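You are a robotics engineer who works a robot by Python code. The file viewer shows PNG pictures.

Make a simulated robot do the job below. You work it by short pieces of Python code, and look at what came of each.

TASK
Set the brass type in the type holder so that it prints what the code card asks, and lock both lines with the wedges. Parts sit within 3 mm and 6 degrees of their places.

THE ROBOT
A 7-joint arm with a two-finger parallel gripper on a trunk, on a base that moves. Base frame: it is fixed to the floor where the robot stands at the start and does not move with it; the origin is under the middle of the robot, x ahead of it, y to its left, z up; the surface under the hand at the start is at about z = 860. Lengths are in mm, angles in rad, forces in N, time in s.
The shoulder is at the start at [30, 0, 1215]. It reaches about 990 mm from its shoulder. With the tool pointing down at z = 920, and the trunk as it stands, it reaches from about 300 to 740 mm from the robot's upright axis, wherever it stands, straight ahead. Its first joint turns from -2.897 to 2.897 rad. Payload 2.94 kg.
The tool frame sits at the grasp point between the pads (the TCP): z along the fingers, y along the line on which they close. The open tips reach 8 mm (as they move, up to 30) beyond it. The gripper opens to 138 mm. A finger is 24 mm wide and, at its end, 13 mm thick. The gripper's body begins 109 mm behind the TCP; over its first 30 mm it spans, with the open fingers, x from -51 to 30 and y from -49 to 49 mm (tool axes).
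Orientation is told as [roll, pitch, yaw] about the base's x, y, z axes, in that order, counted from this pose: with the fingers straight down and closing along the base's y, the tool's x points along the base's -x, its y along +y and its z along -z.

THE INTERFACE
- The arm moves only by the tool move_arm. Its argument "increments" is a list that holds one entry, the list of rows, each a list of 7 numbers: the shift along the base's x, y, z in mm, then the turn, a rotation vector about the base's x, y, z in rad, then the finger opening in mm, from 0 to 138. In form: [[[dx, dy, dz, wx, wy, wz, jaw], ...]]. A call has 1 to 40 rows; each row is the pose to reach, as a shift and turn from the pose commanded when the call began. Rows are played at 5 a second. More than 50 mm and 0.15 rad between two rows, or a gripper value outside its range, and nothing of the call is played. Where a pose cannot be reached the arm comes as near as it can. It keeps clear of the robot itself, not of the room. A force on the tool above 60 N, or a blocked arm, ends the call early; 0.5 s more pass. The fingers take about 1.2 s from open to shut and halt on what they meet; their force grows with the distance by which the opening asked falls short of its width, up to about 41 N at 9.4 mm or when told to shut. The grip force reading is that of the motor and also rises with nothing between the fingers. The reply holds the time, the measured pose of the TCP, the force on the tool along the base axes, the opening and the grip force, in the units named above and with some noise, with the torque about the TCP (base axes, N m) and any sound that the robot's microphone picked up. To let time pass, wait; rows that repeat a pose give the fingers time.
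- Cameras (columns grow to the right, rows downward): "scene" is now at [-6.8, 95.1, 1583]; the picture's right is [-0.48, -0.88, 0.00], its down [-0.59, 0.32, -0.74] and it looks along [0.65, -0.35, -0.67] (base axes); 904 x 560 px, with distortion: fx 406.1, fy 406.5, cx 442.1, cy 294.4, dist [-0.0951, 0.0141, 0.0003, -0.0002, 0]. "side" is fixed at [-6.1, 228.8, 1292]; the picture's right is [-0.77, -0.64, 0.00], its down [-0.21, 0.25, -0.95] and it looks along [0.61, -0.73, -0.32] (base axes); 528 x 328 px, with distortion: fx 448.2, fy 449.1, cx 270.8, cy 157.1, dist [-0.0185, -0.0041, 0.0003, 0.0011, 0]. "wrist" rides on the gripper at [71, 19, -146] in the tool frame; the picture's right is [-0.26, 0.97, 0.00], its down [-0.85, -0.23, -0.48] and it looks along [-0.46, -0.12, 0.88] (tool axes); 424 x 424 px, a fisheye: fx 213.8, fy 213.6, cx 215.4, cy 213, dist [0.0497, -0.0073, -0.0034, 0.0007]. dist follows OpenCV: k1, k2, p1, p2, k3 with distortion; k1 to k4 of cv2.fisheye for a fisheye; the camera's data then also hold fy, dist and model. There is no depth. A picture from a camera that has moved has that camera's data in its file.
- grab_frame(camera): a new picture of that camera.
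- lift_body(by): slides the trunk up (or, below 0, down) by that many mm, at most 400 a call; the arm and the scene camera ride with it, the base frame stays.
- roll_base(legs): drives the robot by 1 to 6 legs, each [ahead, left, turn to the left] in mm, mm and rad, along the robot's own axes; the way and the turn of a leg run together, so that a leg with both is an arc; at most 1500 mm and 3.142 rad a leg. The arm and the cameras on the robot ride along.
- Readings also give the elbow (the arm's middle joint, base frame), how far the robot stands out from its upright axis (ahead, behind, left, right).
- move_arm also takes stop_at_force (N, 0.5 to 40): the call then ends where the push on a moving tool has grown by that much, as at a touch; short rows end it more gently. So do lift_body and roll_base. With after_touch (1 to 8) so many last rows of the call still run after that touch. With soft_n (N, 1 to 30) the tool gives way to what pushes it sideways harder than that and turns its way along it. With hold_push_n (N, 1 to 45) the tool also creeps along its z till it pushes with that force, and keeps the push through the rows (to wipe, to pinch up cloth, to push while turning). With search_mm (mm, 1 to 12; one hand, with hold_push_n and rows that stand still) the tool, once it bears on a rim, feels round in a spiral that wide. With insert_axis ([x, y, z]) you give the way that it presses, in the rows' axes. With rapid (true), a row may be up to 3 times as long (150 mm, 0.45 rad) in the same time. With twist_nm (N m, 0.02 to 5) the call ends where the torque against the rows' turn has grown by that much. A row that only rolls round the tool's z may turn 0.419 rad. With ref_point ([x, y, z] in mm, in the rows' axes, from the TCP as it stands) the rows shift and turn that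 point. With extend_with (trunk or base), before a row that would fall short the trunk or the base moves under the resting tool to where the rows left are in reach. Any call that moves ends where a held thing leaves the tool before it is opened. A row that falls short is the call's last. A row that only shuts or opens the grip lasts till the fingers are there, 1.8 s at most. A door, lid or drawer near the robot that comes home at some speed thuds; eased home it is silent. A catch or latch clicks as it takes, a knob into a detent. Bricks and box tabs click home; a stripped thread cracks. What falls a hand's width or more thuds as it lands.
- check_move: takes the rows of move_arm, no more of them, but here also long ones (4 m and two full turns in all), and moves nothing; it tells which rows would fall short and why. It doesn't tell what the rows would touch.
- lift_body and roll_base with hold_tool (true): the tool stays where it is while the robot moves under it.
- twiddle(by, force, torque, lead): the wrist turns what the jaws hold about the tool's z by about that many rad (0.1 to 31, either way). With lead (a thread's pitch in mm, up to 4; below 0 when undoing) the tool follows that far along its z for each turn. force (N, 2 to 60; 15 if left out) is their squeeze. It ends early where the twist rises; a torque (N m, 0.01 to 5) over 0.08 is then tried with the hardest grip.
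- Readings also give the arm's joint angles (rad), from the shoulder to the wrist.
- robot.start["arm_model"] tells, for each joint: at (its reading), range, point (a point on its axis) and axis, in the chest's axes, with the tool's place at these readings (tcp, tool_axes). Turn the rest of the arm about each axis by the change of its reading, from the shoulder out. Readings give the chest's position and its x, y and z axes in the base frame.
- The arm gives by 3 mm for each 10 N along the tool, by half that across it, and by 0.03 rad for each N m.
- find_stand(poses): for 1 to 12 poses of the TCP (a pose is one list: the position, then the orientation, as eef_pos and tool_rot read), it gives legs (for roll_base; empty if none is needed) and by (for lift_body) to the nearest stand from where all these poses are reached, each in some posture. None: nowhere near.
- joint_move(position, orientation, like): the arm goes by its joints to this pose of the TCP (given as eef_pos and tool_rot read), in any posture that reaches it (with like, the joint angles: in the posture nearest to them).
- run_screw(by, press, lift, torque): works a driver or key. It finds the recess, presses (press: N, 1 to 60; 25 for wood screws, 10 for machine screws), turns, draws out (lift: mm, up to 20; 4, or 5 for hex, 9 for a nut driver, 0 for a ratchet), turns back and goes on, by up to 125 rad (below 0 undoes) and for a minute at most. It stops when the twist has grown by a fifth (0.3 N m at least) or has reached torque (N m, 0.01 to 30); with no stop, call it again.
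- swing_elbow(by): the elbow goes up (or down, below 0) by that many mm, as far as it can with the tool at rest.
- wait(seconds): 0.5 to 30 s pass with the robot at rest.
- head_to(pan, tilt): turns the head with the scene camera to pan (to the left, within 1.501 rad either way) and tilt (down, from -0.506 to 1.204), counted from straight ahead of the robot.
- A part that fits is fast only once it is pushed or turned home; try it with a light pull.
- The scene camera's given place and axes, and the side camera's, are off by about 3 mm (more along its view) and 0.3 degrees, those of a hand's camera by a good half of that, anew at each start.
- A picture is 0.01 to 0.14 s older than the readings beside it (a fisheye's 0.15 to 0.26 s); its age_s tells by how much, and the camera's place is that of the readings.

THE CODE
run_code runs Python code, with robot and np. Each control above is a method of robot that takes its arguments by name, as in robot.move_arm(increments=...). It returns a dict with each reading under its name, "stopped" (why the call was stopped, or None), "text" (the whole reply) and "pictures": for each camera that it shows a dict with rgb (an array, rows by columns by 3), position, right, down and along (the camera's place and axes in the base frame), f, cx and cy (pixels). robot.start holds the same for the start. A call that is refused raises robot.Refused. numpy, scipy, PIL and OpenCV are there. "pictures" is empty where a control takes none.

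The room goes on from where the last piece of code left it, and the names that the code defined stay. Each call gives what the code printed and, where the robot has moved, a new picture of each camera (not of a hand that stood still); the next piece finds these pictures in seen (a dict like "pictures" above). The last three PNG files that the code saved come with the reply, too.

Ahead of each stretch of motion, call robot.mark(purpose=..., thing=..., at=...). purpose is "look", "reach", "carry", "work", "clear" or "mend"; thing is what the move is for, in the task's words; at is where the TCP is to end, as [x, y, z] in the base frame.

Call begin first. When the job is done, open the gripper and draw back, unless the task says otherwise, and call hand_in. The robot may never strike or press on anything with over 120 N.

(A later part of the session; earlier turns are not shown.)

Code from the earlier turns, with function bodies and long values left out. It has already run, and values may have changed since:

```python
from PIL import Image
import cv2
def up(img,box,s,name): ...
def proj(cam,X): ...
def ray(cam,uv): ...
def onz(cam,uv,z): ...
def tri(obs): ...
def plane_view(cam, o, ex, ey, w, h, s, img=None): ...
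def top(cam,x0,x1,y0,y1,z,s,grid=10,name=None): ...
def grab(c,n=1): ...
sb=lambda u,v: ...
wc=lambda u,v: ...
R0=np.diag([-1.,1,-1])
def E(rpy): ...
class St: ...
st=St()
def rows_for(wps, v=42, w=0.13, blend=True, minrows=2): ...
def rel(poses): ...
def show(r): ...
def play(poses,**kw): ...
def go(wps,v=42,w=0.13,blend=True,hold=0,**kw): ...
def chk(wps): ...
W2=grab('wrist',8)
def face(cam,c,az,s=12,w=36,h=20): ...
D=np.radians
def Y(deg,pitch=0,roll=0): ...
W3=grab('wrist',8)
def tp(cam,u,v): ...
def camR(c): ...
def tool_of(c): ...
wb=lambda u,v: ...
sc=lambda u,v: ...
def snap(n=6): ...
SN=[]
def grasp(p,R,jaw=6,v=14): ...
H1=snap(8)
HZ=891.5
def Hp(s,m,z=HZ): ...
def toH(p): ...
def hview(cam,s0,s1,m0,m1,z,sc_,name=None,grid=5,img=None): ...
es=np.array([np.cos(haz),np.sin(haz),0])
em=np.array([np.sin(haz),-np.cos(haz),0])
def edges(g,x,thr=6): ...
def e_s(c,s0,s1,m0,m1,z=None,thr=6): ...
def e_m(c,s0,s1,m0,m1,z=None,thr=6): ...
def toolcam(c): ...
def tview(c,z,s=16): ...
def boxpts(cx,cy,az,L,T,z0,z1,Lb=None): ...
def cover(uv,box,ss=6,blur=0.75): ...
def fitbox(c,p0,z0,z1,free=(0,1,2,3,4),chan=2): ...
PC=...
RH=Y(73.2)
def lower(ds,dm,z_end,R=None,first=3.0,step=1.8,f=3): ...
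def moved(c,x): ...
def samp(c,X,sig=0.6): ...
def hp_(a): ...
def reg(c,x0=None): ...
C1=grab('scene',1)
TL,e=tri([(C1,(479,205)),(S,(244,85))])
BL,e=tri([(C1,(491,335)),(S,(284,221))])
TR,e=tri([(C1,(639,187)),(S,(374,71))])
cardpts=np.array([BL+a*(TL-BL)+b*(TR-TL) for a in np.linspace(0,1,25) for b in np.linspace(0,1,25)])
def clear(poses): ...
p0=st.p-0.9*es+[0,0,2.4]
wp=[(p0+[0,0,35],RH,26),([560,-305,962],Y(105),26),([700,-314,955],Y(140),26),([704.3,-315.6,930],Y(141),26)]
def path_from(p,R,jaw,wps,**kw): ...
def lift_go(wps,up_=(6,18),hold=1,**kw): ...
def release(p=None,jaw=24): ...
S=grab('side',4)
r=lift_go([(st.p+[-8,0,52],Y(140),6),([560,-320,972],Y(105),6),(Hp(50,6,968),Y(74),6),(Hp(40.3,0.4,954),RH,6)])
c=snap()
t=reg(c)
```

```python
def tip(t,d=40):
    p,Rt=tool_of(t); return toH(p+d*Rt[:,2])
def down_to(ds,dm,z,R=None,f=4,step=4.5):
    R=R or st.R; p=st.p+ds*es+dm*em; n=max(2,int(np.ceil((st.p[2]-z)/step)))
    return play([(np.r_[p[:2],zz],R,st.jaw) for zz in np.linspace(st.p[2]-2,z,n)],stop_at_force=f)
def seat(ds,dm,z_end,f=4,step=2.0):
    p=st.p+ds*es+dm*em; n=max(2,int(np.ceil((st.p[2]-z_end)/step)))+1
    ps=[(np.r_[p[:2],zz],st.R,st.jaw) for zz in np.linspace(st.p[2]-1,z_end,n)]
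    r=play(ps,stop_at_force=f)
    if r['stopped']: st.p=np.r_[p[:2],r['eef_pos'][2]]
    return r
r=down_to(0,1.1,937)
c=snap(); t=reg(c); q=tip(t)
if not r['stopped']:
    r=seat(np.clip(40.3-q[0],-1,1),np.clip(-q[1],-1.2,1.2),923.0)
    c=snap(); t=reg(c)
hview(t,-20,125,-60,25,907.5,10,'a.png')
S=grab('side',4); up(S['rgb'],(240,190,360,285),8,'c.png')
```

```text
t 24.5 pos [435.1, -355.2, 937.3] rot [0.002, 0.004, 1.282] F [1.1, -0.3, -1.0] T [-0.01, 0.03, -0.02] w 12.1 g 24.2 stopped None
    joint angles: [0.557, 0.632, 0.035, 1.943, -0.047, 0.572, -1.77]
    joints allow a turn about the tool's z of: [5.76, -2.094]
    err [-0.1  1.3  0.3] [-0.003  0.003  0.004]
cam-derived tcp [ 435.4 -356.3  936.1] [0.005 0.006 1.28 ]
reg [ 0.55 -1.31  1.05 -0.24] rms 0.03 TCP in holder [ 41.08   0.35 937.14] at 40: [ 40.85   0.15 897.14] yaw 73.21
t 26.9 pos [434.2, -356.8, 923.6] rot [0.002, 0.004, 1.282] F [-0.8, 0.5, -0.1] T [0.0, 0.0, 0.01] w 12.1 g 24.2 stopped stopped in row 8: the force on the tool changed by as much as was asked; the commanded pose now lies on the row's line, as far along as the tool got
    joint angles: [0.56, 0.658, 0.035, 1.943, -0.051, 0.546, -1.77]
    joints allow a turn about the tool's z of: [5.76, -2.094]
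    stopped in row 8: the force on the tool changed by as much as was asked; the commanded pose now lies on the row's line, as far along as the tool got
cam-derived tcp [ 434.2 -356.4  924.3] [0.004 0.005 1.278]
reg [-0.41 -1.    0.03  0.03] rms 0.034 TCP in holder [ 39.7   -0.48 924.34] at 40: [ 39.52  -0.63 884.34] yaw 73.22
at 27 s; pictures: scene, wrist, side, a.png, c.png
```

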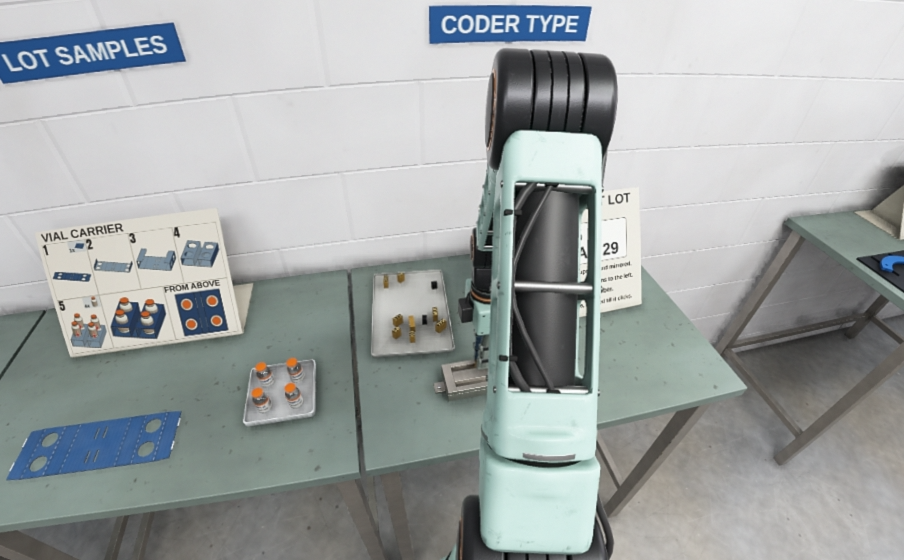

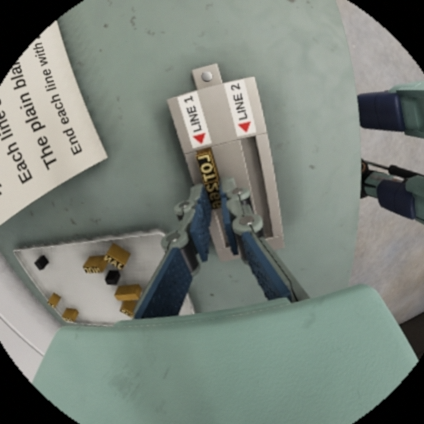

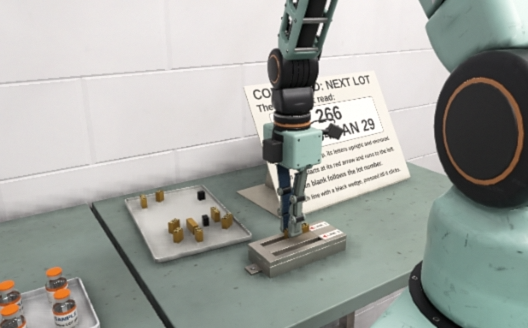

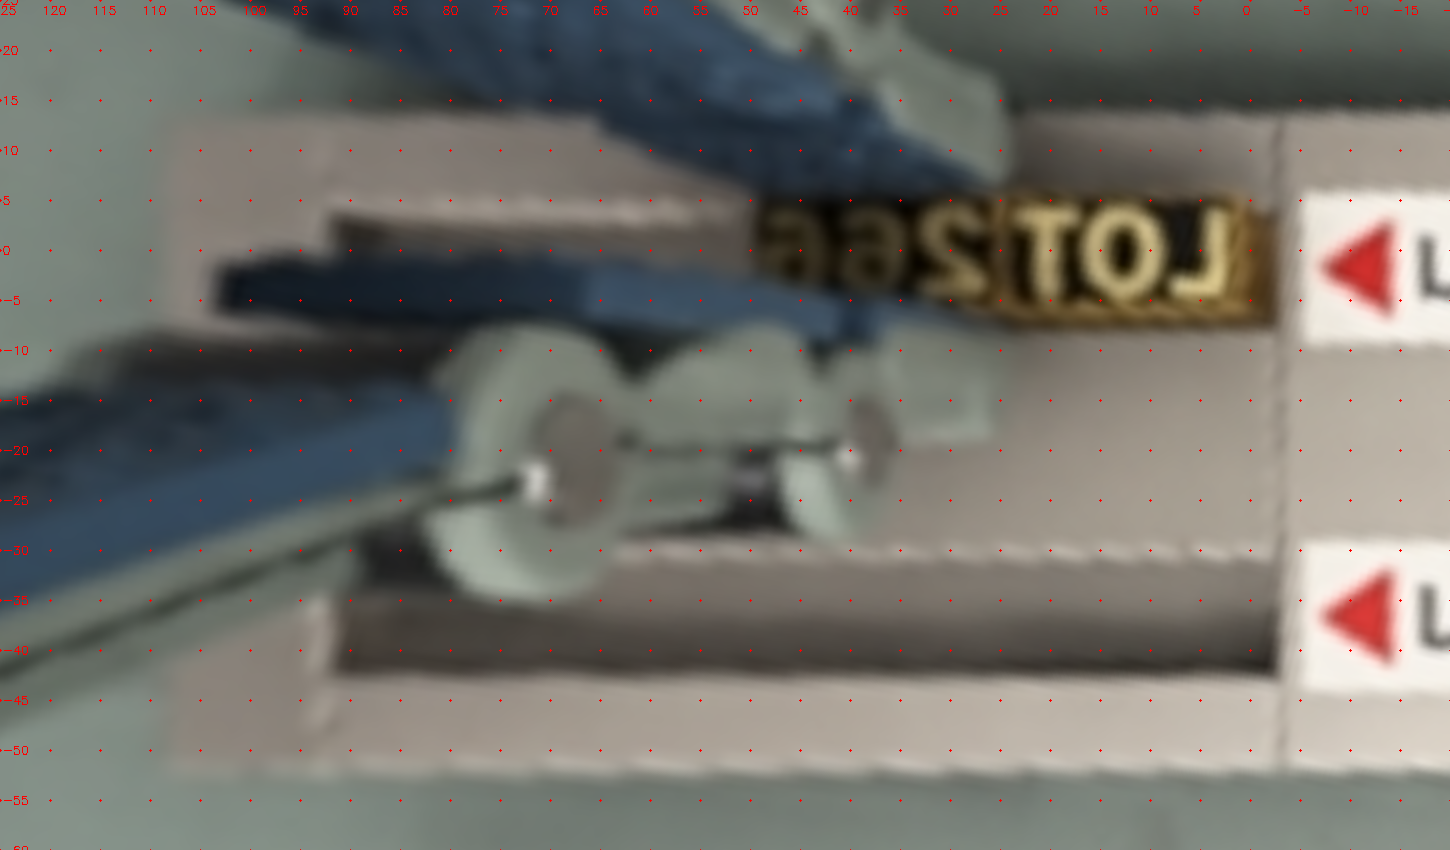

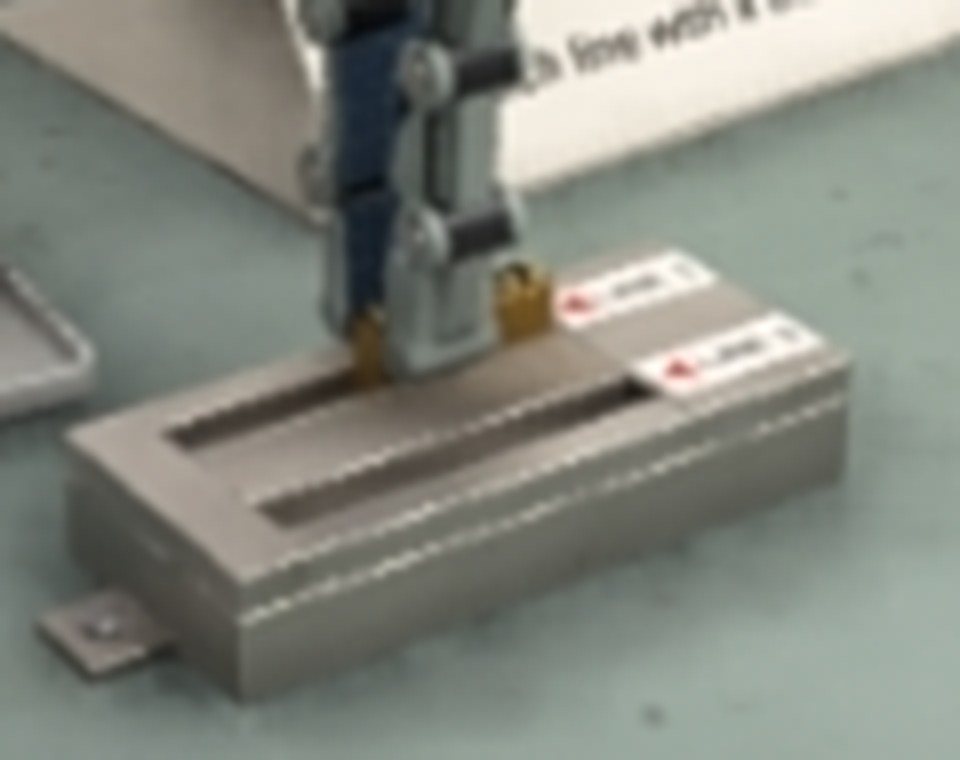

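```python
def fw(az): return np.array([np.cos(D(az)),np.sin(D(az)),0])
robot.mark(purpose="clear",thing="266 type",at=st.p.tolist())
release(jaw=19)
g=np.array([627.3,-285.7,922])-3*fw(-19.2)
robot.mark(purpose="reach",thing="plain blank",at=[g[0],g[1],905])
r=lift_go([(st.p+[8,4,38],RH,19),(g+[-8,-2,28],Y(-17),19),(g,Y(-19.2),19)])
c=snap()
def tview2(c,z,s=12,jaw=None):
    im=np.ascontiguousarray(plane_view(toolcam(c),(40,-45,z),(0,1,0),(-1,0,0),90,80,s))
    for x in range(-35,36,5):
        cv2.putText(im,str(x),(2,int((40-x)*s)+4),0,0.4,(255,0,0),1)
        for y in range(-40,41,5): cv2.circle(im,(int((y+45)*s),int((40-x)*s)),1,(255,0,0),-1)
    for y in range(-40,41,5): cv2.putText(im,str(y),(int((y+45)*s)-8,14),0,0.4,(255,0,0),1)
    j=(jaw or st.jaw)/2
    for sg_ in (-1,1): cv2.rectangle(im,(int((45+sg_*j)*s),int(28*s)),(int((45+sg_*(j+13))*s),int(52*s)),(0,255,0),1)
    return im
Image.fromarray(tview2(c,st.p[2]-886.5)).save('b.png')
```

```text
t 27.7 pos [435.5, -356.3, 926.1] rot [0.005, -0.001, 1.279] F [-0.1, 0.1, -0.2] T [-0.03, -0.02, 0.01] w 19.1 g 0.1 stopped None
    mean force: [-0.18, 0.07, -0.04]
    joint angles: [0.565, 0.658, 0.04, 1.939, -0.047, 0.548, -1.773]
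    joints allow a turn about the tool's z of: [5.76, -2.094]
    err [0.6 0.7 2.5] [0.002 0.004 0.001]
card clearance cam, body [194.  63.]
t 31.6 pos [624.1, -283.8, 922.6] rot [0.003, -0.001, -0.333] F [0.1, 0.2, 0.6] T [0.0, 0.0, -0.01] w 19.1 g 0.1 stopped None
    joint angles: [0.087, 0.977, -0.302, 1.318, 0.326, 0.894, -0.134]
    joints allow a turn about the tool's z of: [3.491, -3.491]
    err [-0.4  0.9  0.6] [ 0.003 -0.002  0.002]
cam-derived tcp [ 622.8 -282.2  923. ] [ 0.003 -0.002 -0.339]
at 32 s; pictures: scene, wrist, side, b.png
```

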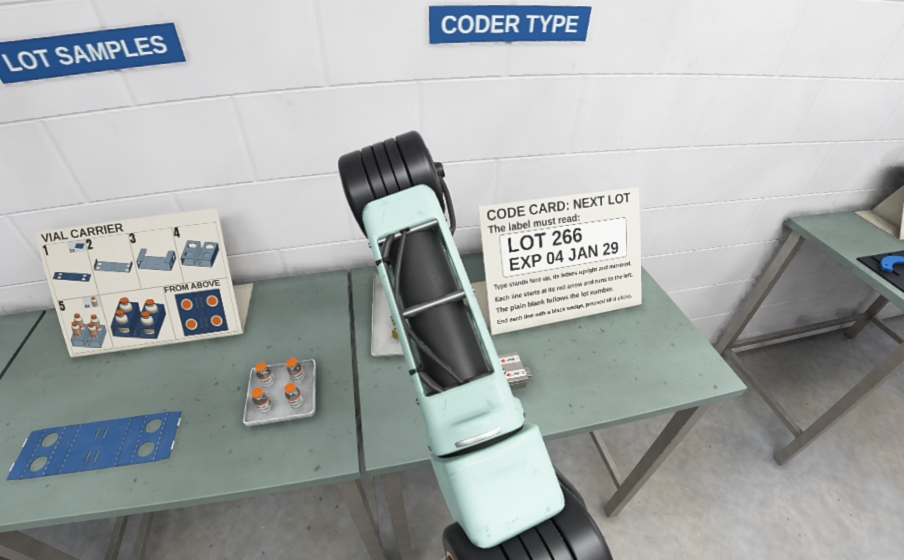

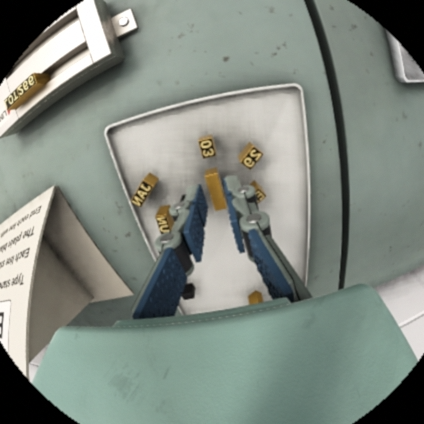

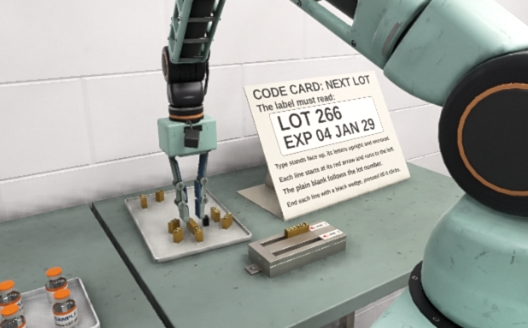

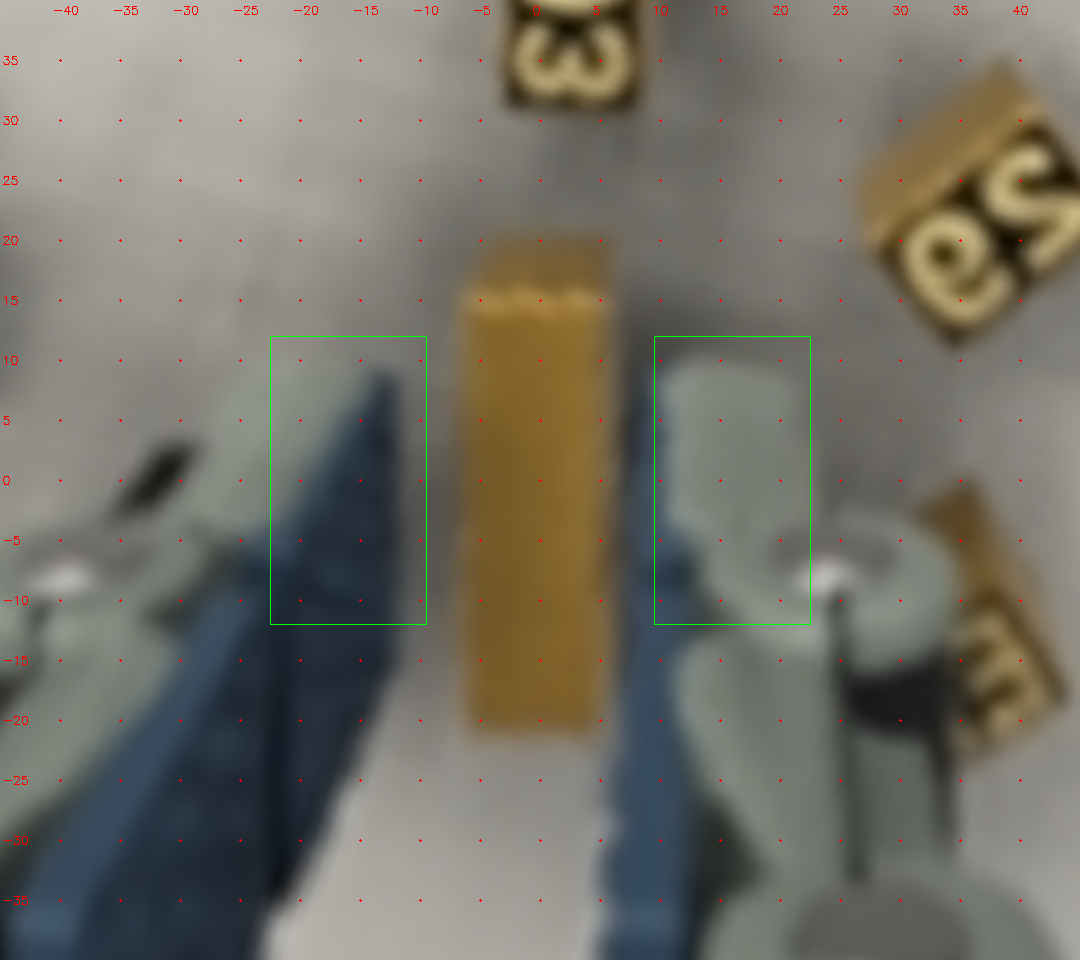

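```python
def tooloff(x,y): 
    v=(st.R.as_matrix()@R0)@np.array([x,y,0.]); return v
r=grasp(st.p+tooloff(0,-0.3)+[0,0,-16.5],st.R)
c=snap(); zg=(r['eef_pos'][2]+tool_of(c)[0][2])/2; print(zg)
assert 10.5<r['width']<13.5
robot.mark(purpose="carry",thing="plain blank",at=Hp(67,0.8,924).tolist())
r=lift_go([(st.p+[-6,0,50],Y(-17),6),(Hp(74,6,964),Y(72),6),(Hp(68.5,1.0,952),RH,6)])
c=snap(); t=reg(c)
hview(t,-20,125,-60,25,907.5,10,'a.png')
Image.fromarray(np.hstack([tview(c,zg-886.5),tview(c,zg-866),tview(c,tool_of(t)[0][2]-907.5)])).save('b.png')
```

```text
t 33.5 pos [624.8, -284.5, 906.6] rot [0.003, 0.001, -0.333] F [-0.1, -0.2, 0.3] T [0.0, 0.02, -0.03] w 12.1 g 24.5 stopped None
    mean force: [0.11, -0.18, -0.02]
    joint angles: [0.093, 1.009, -0.295, 1.311, 0.33, 0.871, -0.138]
    joints allow a turn about the tool's z of: [3.491, -3.491]
    err [0.4 0.5 1.1] [ 0.003 -0.     0.002]
cam-derived tcp [ 624.2 -283.   906.4] [ 0.002 -0.001 -0.337]
906.5149083858819
card clearance cam, body [202.  79.]
t 37.3 pos [443.8, -327.7, 952.8] rot [0.0, -0.002, 1.278] F [-0.5, 0.3, -1.3] T [-0.01, -0.04, 0.03] w 12.1 g 24.5 stopped None
    joint angles: [0.517, 0.585, 0.054, 1.969, -0.052, 0.592, -1.707]
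    joints allow a turn about the tool's z of: [5.585, -2.094]
    err [1.  1.7 0.8] [ 0.002 -0.001  0.   ]
cam-derived tcp [ 442.3 -328.2  952.3] [-0.    -0.001  1.276]
reg [ 0.42  0.48  2.2  -0.82] rms 0.033 TCP in holder [ 69.91   0.64 954.47] at 40: [ 69.95   0.65 914.48] yaw 72.63
at 37 s; pictures: scene, wrist, side, a.png, b.png
```

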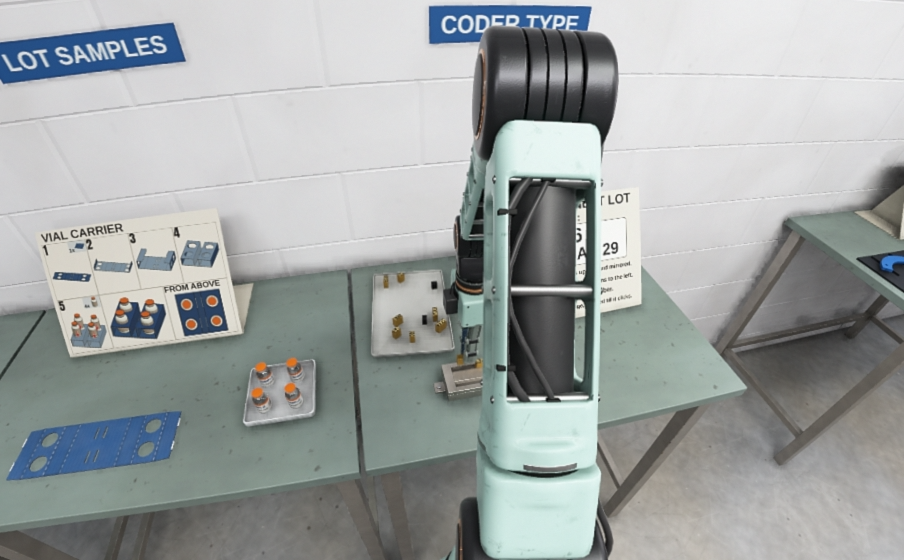

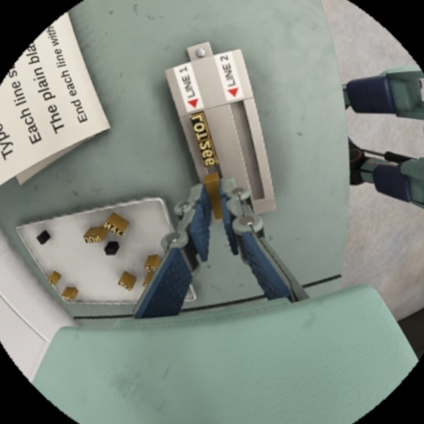

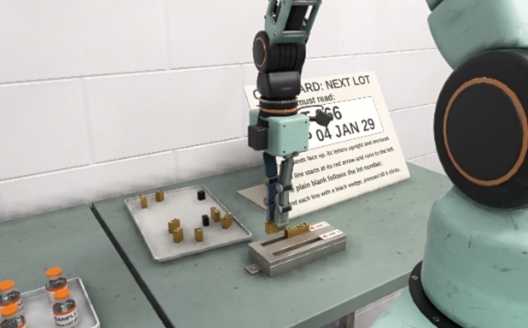

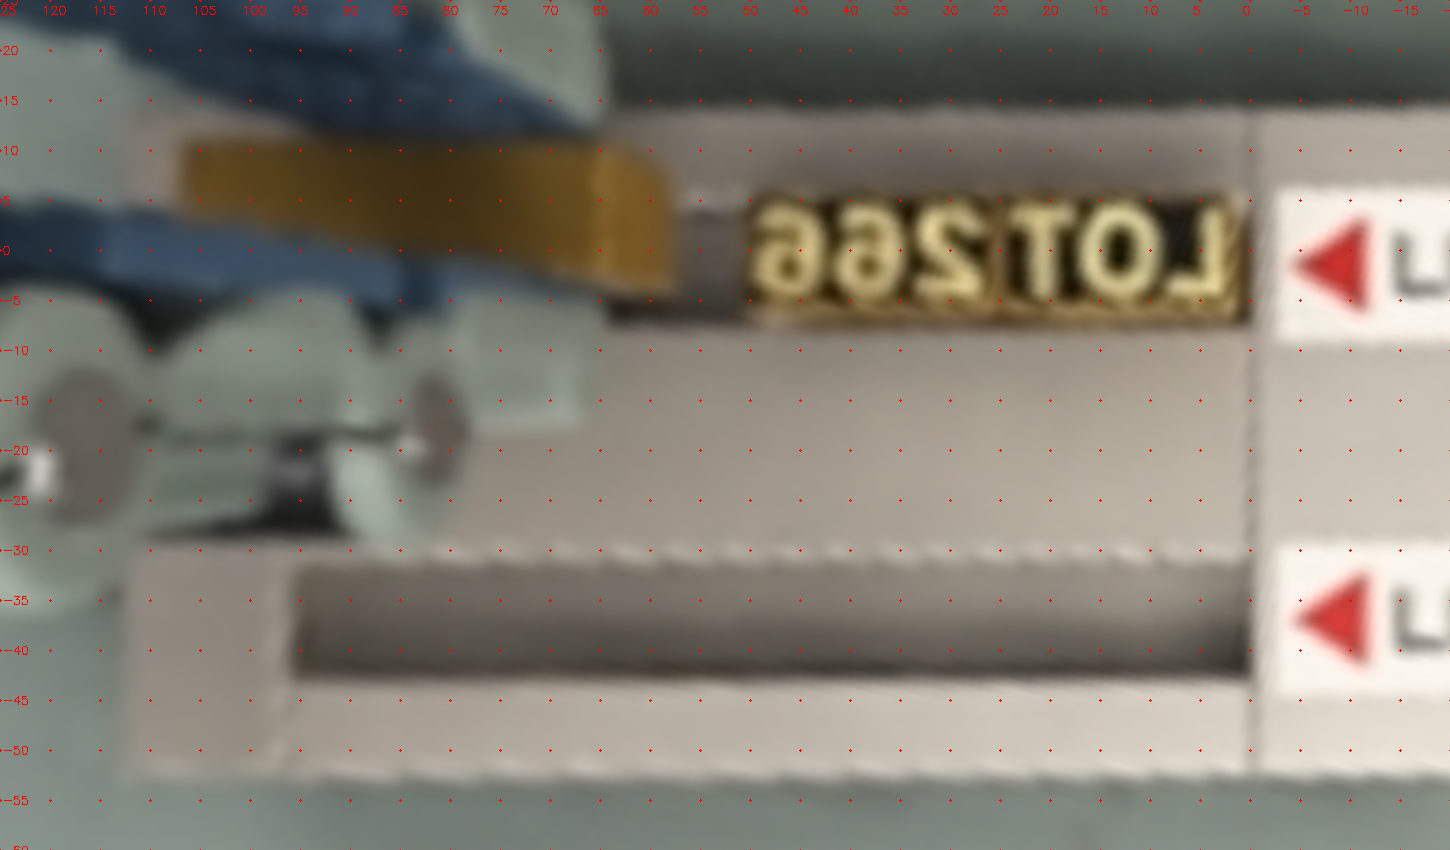

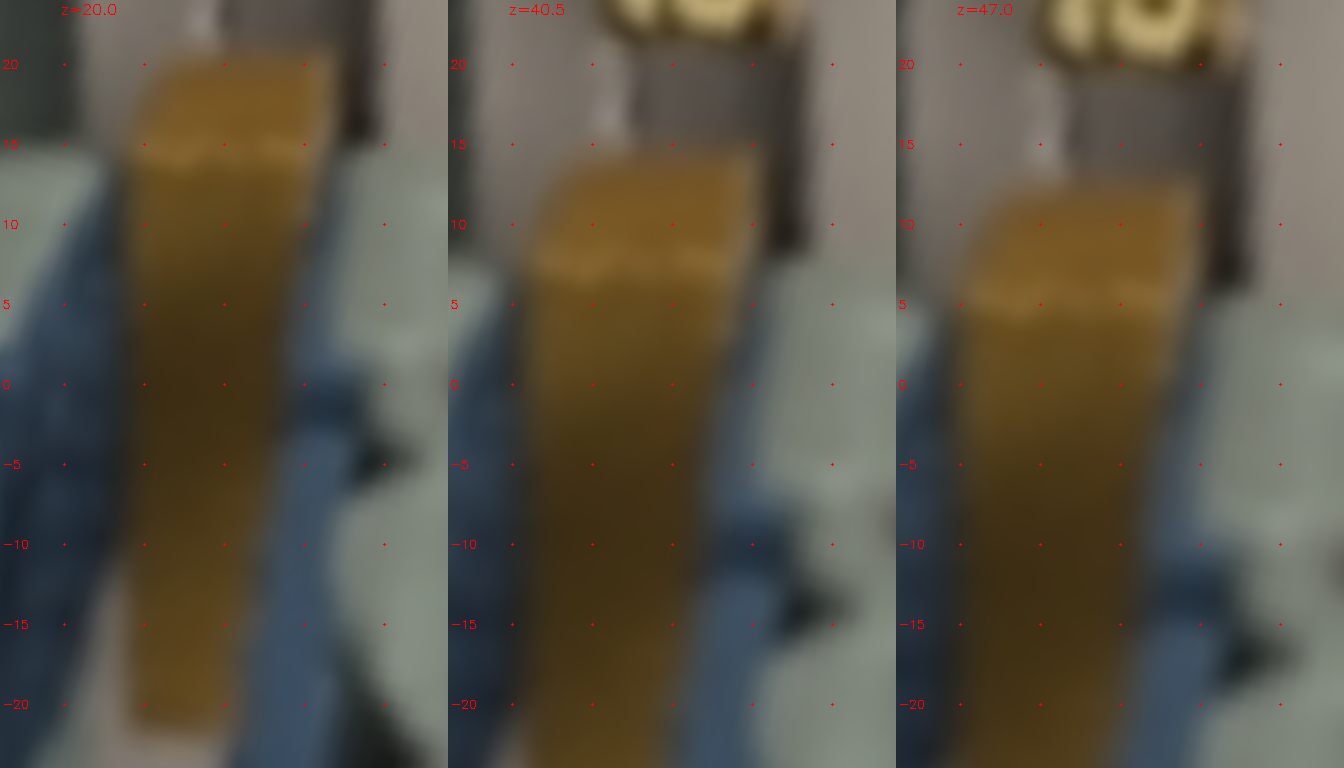

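```python
print(e_m(t,55,95,-60,-40,thr=15),e_m(t,5,35,-60,-40,thr=15),e_m(H1,55,80,-60,-40,thr=15),e_m(H1,5,35,-60,-40,thr=15))
r=down_to(-3.0,-0.6,937)
c=snap(); t=reg(c); q=tip(t)
print(e_m(t,55,95,-60,-40,thr=15),e_m(t,5,35,-60,-40,thr=15),e_s(t,-10,130,-42,-35,thr=10))
hview(t,-20,125,-60,25,HZ,10,'a.png')
Image.fromarray(np.hstack([tview(c,zg-866.5),tview(c,tool_of(t)[0][2]-HZ),tview(c,tool_of(t)[0][2]-907.5)])).save('b.png')
```

```text
[(-45.1, -47), (-55.6, 30)] [(-45.0, -64), (-55.5, 42)] [(-45.0, -39), (-55.5, 23)] [(-45.0, -51), (-55.5, 32)]
t 38.6 pos [442.2, -331.8, 938.0] rot [0.0, 0.0, 1.278] F [-0.4, 1.6, -1.5] T [0.0, 0.03, 0.01] w 12.1 g 23.7 stopped None
    joint angles: [0.522, 0.618, 0.052, 1.965, -0.056, 0.562, -1.71]
    joints allow a turn about the tool's z of: [5.76, -2.094]
    err [0.8 0.3 1. ] [0. 0. 0.]
cam-derived tcp [ 442.5 -332.   938.2] [ 0.003 -0.001  1.276]
reg [-0.2  -1.71 -0.12 -0.18] rms 0.035 TCP in holder [ 65.64  -0.28 938.09] at 40: [ 65.68  -0.38 898.09] yaw 73.02
[(-45.0, -45), (-55.5, 31)] [(-45.0, -64), (-55.4, 44)] [(103.8, 25), (-0.3, -65), (-2.8, -25), (-5.4, 24), (-7.7, 23)]
at 39 s; pictures: scene, wrist, side, a.png, b.png
```

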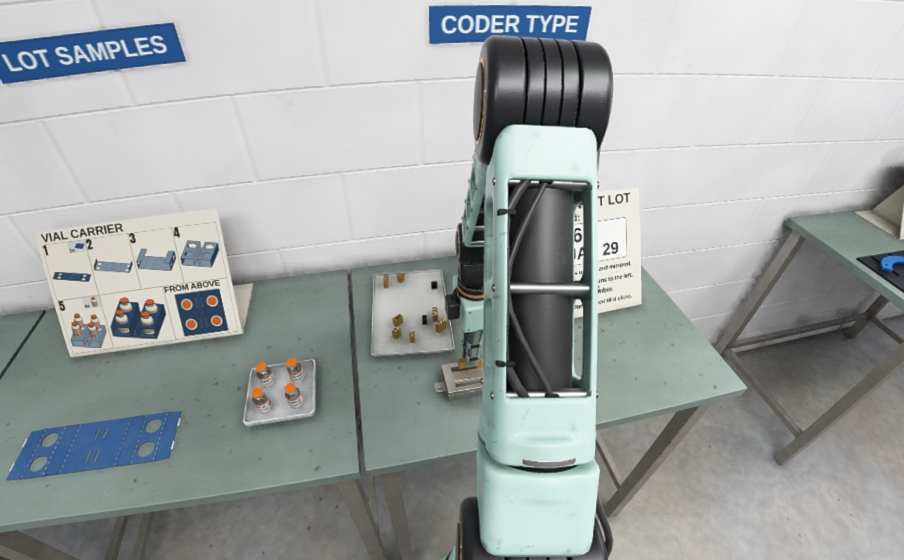

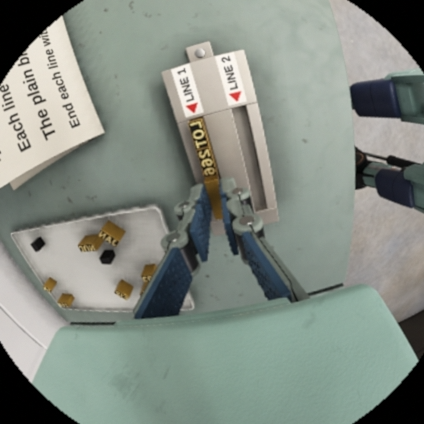

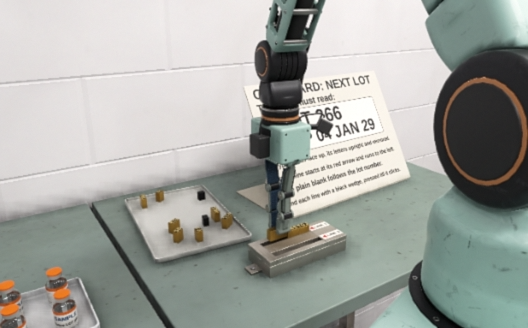

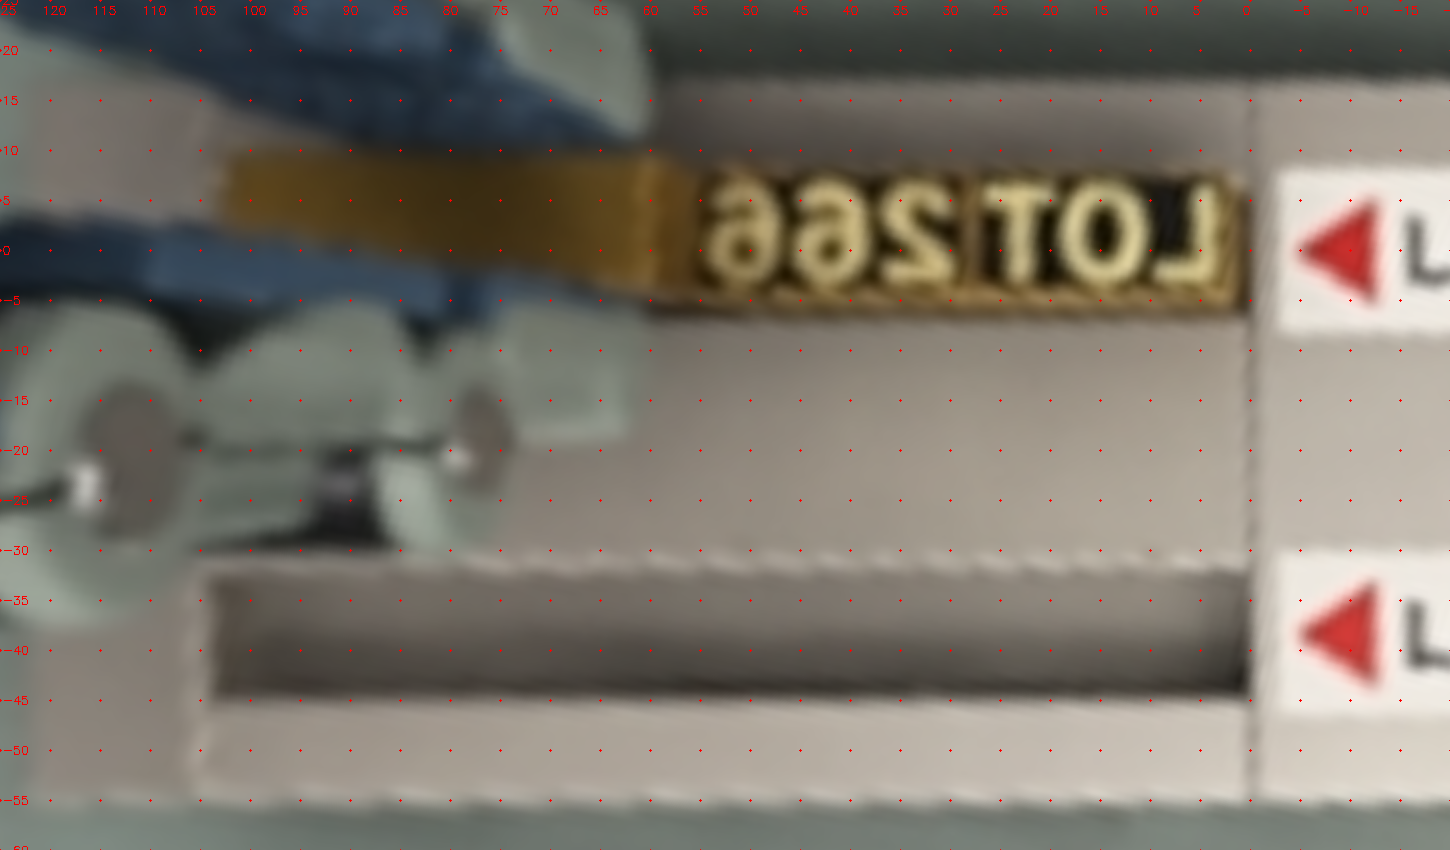

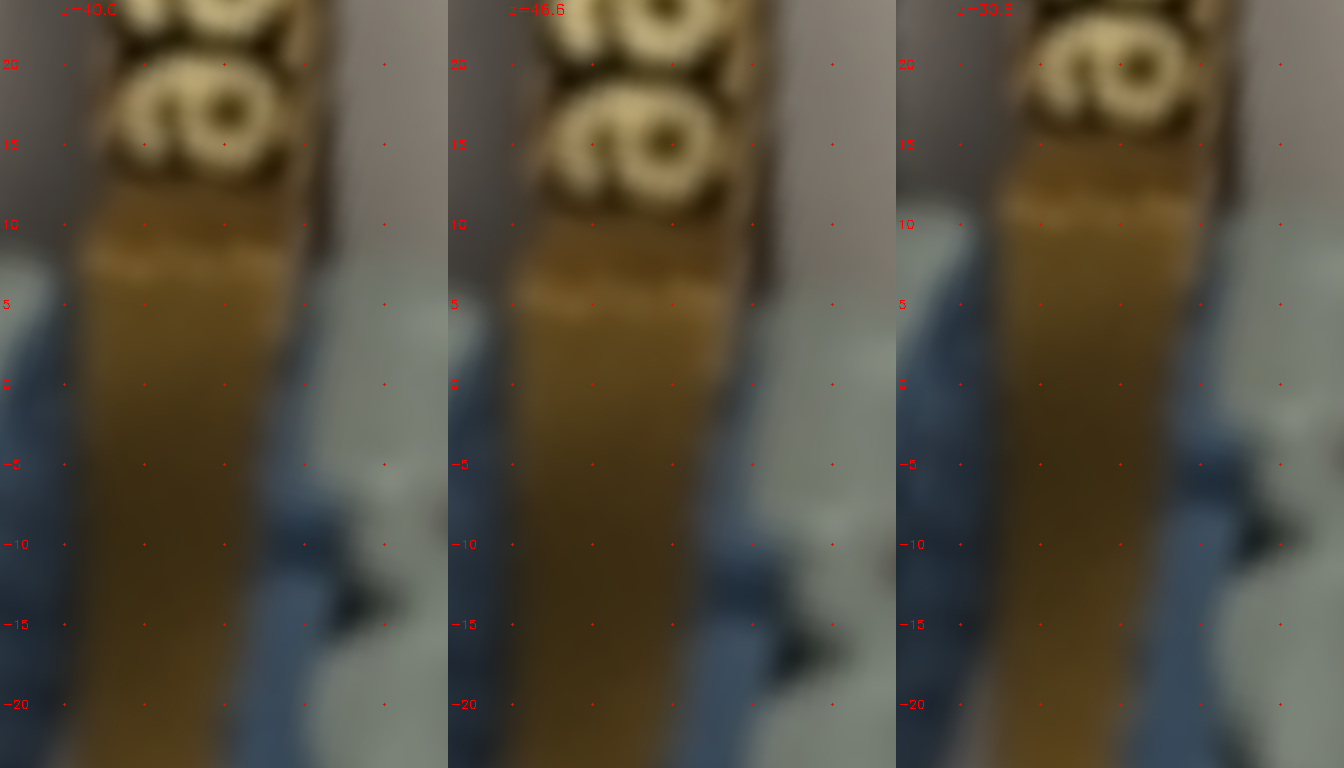

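```python
r=seat(0.4,0.5,922.3)
c=snap(); t=reg(c)
hview(t,-20,125,-60,25,905,10,'a.png')
S=grab('side',4); up(S['rgb'],(240,190,360,285),8,'c.png')
for cc in (W2,W3,SN[0]):
    for z0,z1 in ((866.5,887),(866.5,885.5),(865,885.5),(868,886)):
        q,e=fitbox(cc,PC['w1'][:5],z0,z1); print(z0,z1,q.round(1),round(e,1))
```

```text
t 40.7 pos [441.8, -332.5, 924.4] rot [0.002, 0.0, 1.276] F [0.0, 0.3, 0.3] T [-0.02, -0.04, -0.01] w 12.1 g 24.4 stopped None
    joint angles: [0.52, 0.649, 0.051, 1.963, -0.059, 0.531, -1.707]
    joints allow a turn about the tool's z of: [5.76, -2.094]
    err [-0.2 -0.7  2.1] [ 0.001  0.002 -0.002]
cam-derived tcp [ 443.  -333.2  922.8] [ 0.    -0.001  1.274]
reg [ 0.76 -2.8   1.74  0.08] rms 0.04 TCP in holder [ 65.64  -0.59 924.52] at 40: [ 65.69  -0.6  884.51] yaw 73.05
866.5 887 [ 625.5 -319.5  -27.    13.9   10.5] 8.6
866.5 885.5 [ 625.8 -319.8  -27.6   14.7   10.6] 8.6
865 885.5 [ 626.  -320.   -27.1   14.2   10.6] 8.6
868 886 [ 625.4 -319.5  -27.8   15.    10.6] 8.8
866.5 887 [ 625.  -319.   -26.6   14.5   10.3] 4.1
866.5 885.5 [ 625.1 -319.4  -26.8   14.7   10.7] 3.7
865 885.5 [ 625.2 -319.7  -26.8   14.6   10.4] 4.0
868 886 [ 625.1 -319.   -26.6   14.8   10.9] 4.2
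866.5 887 [ 626.2 -318.4  -27.9   14.5   10.4] 4.3
866.5 885.5 [ 626.3 -318.9  -28.    14.7   10.9] 3.6
865 885.5 [ 626.3 -319.2  -27.9   14.6   10.5] 4.1
868 886 [ 626.3 -318.5  -27.9   14.7   11.1] 4.6
at 41 s; pictures: scene, wrist, side, a.png, c.png
```

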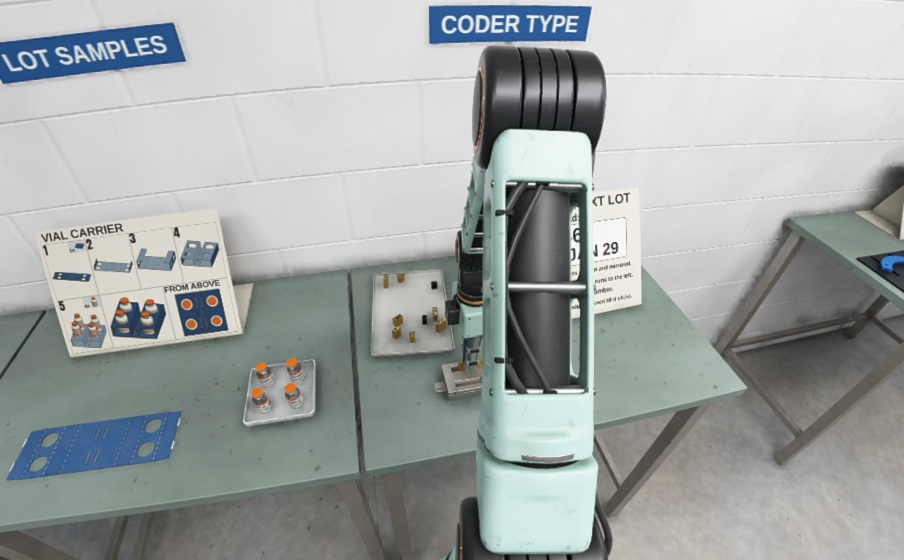

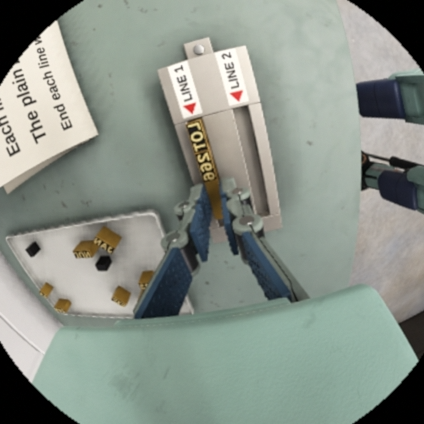

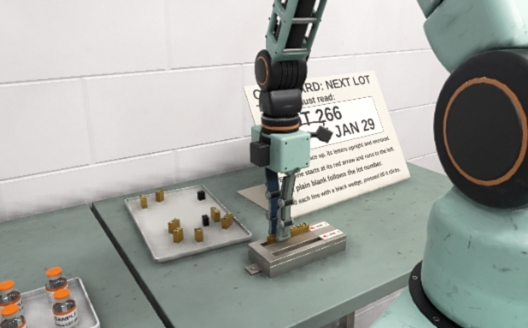

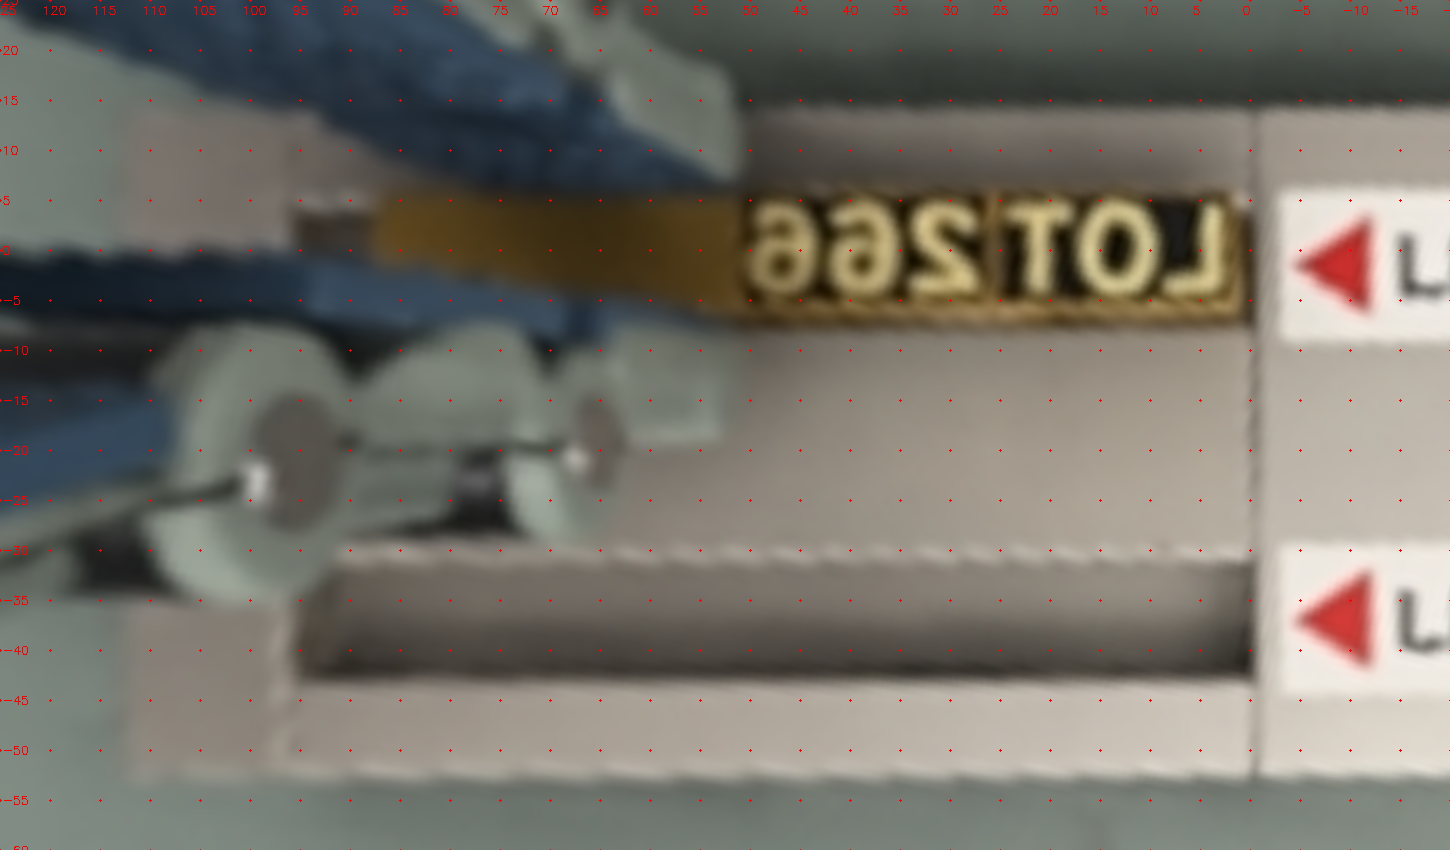

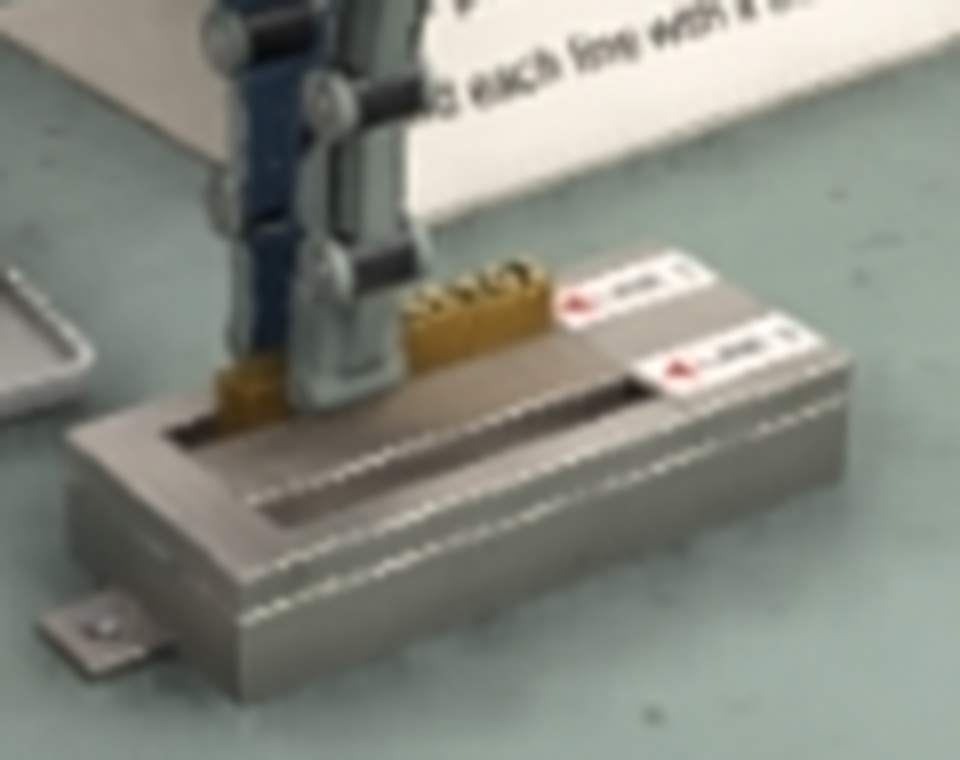

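```python
robot.mark(purpose="clear",thing="plain blank",at=st.p.tolist())
release(jaw=19)
g=np.array([652.6,-260.8,924])+0.5*fw(-77.5)
robot.mark(purpose="reach",thing="EXP type",at=[g[0],g[1],906])
r=lift_go([(st.p+[8,4,38],Y(68),19),(g+[-8,-2,26],Y(-74),19),(g,Y(-77.5),19)],w=0.14)
c=snap()
Image.fromarray(tview2(c,st.p[2]+1-889)).save('b.png')
S=grab('side',4); up(S['rgb'],(240,190,360,285),8,'c.png')
```

```text
t 41.3 pos [441.9, -332.6, 924.3] rot [0.0, 0.0, 1.276] F [-0.3, -0.3, 0.5] T [-0.01, 0.01, 0.0] w 19.4 g 0.0 stopped None
    mean force: [0.18, 0.01, -0.3]
    joint angles: [0.52, 0.649, 0.051, 1.963, -0.059, 0.531, -1.707]
    joints allow a turn about the tool's z of: [5.76, -2.094]
    err [-0.1 -0.8  2. ] [ 0.     0.    -0.002]
card clearance cam, body [193.  73.]
t 46.3 pos [652.9, -260.6, 923.9] rot [0.001, 0.002, -1.352] F [-0.1, 0.5, -0.5] T [-0.01, -0.01, 0.03] w 19.4 g 0.0 stopped None
    joint angles: [-0.072, 1.084, -0.548, 1.19, 0.576, 1.018, 0.817]
    joints allow a turn about the tool's z of: [2.443, -4.538]
    err [ 0.2  0.7 -0.1] [ 0.002 -0.001  0.001]
cam-derived tcp [ 652.5 -260.9  925.1] [ 0.002  0.003 -1.355]
at 46 s; pictures: scene, wrist, side, b.png, c.png
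```

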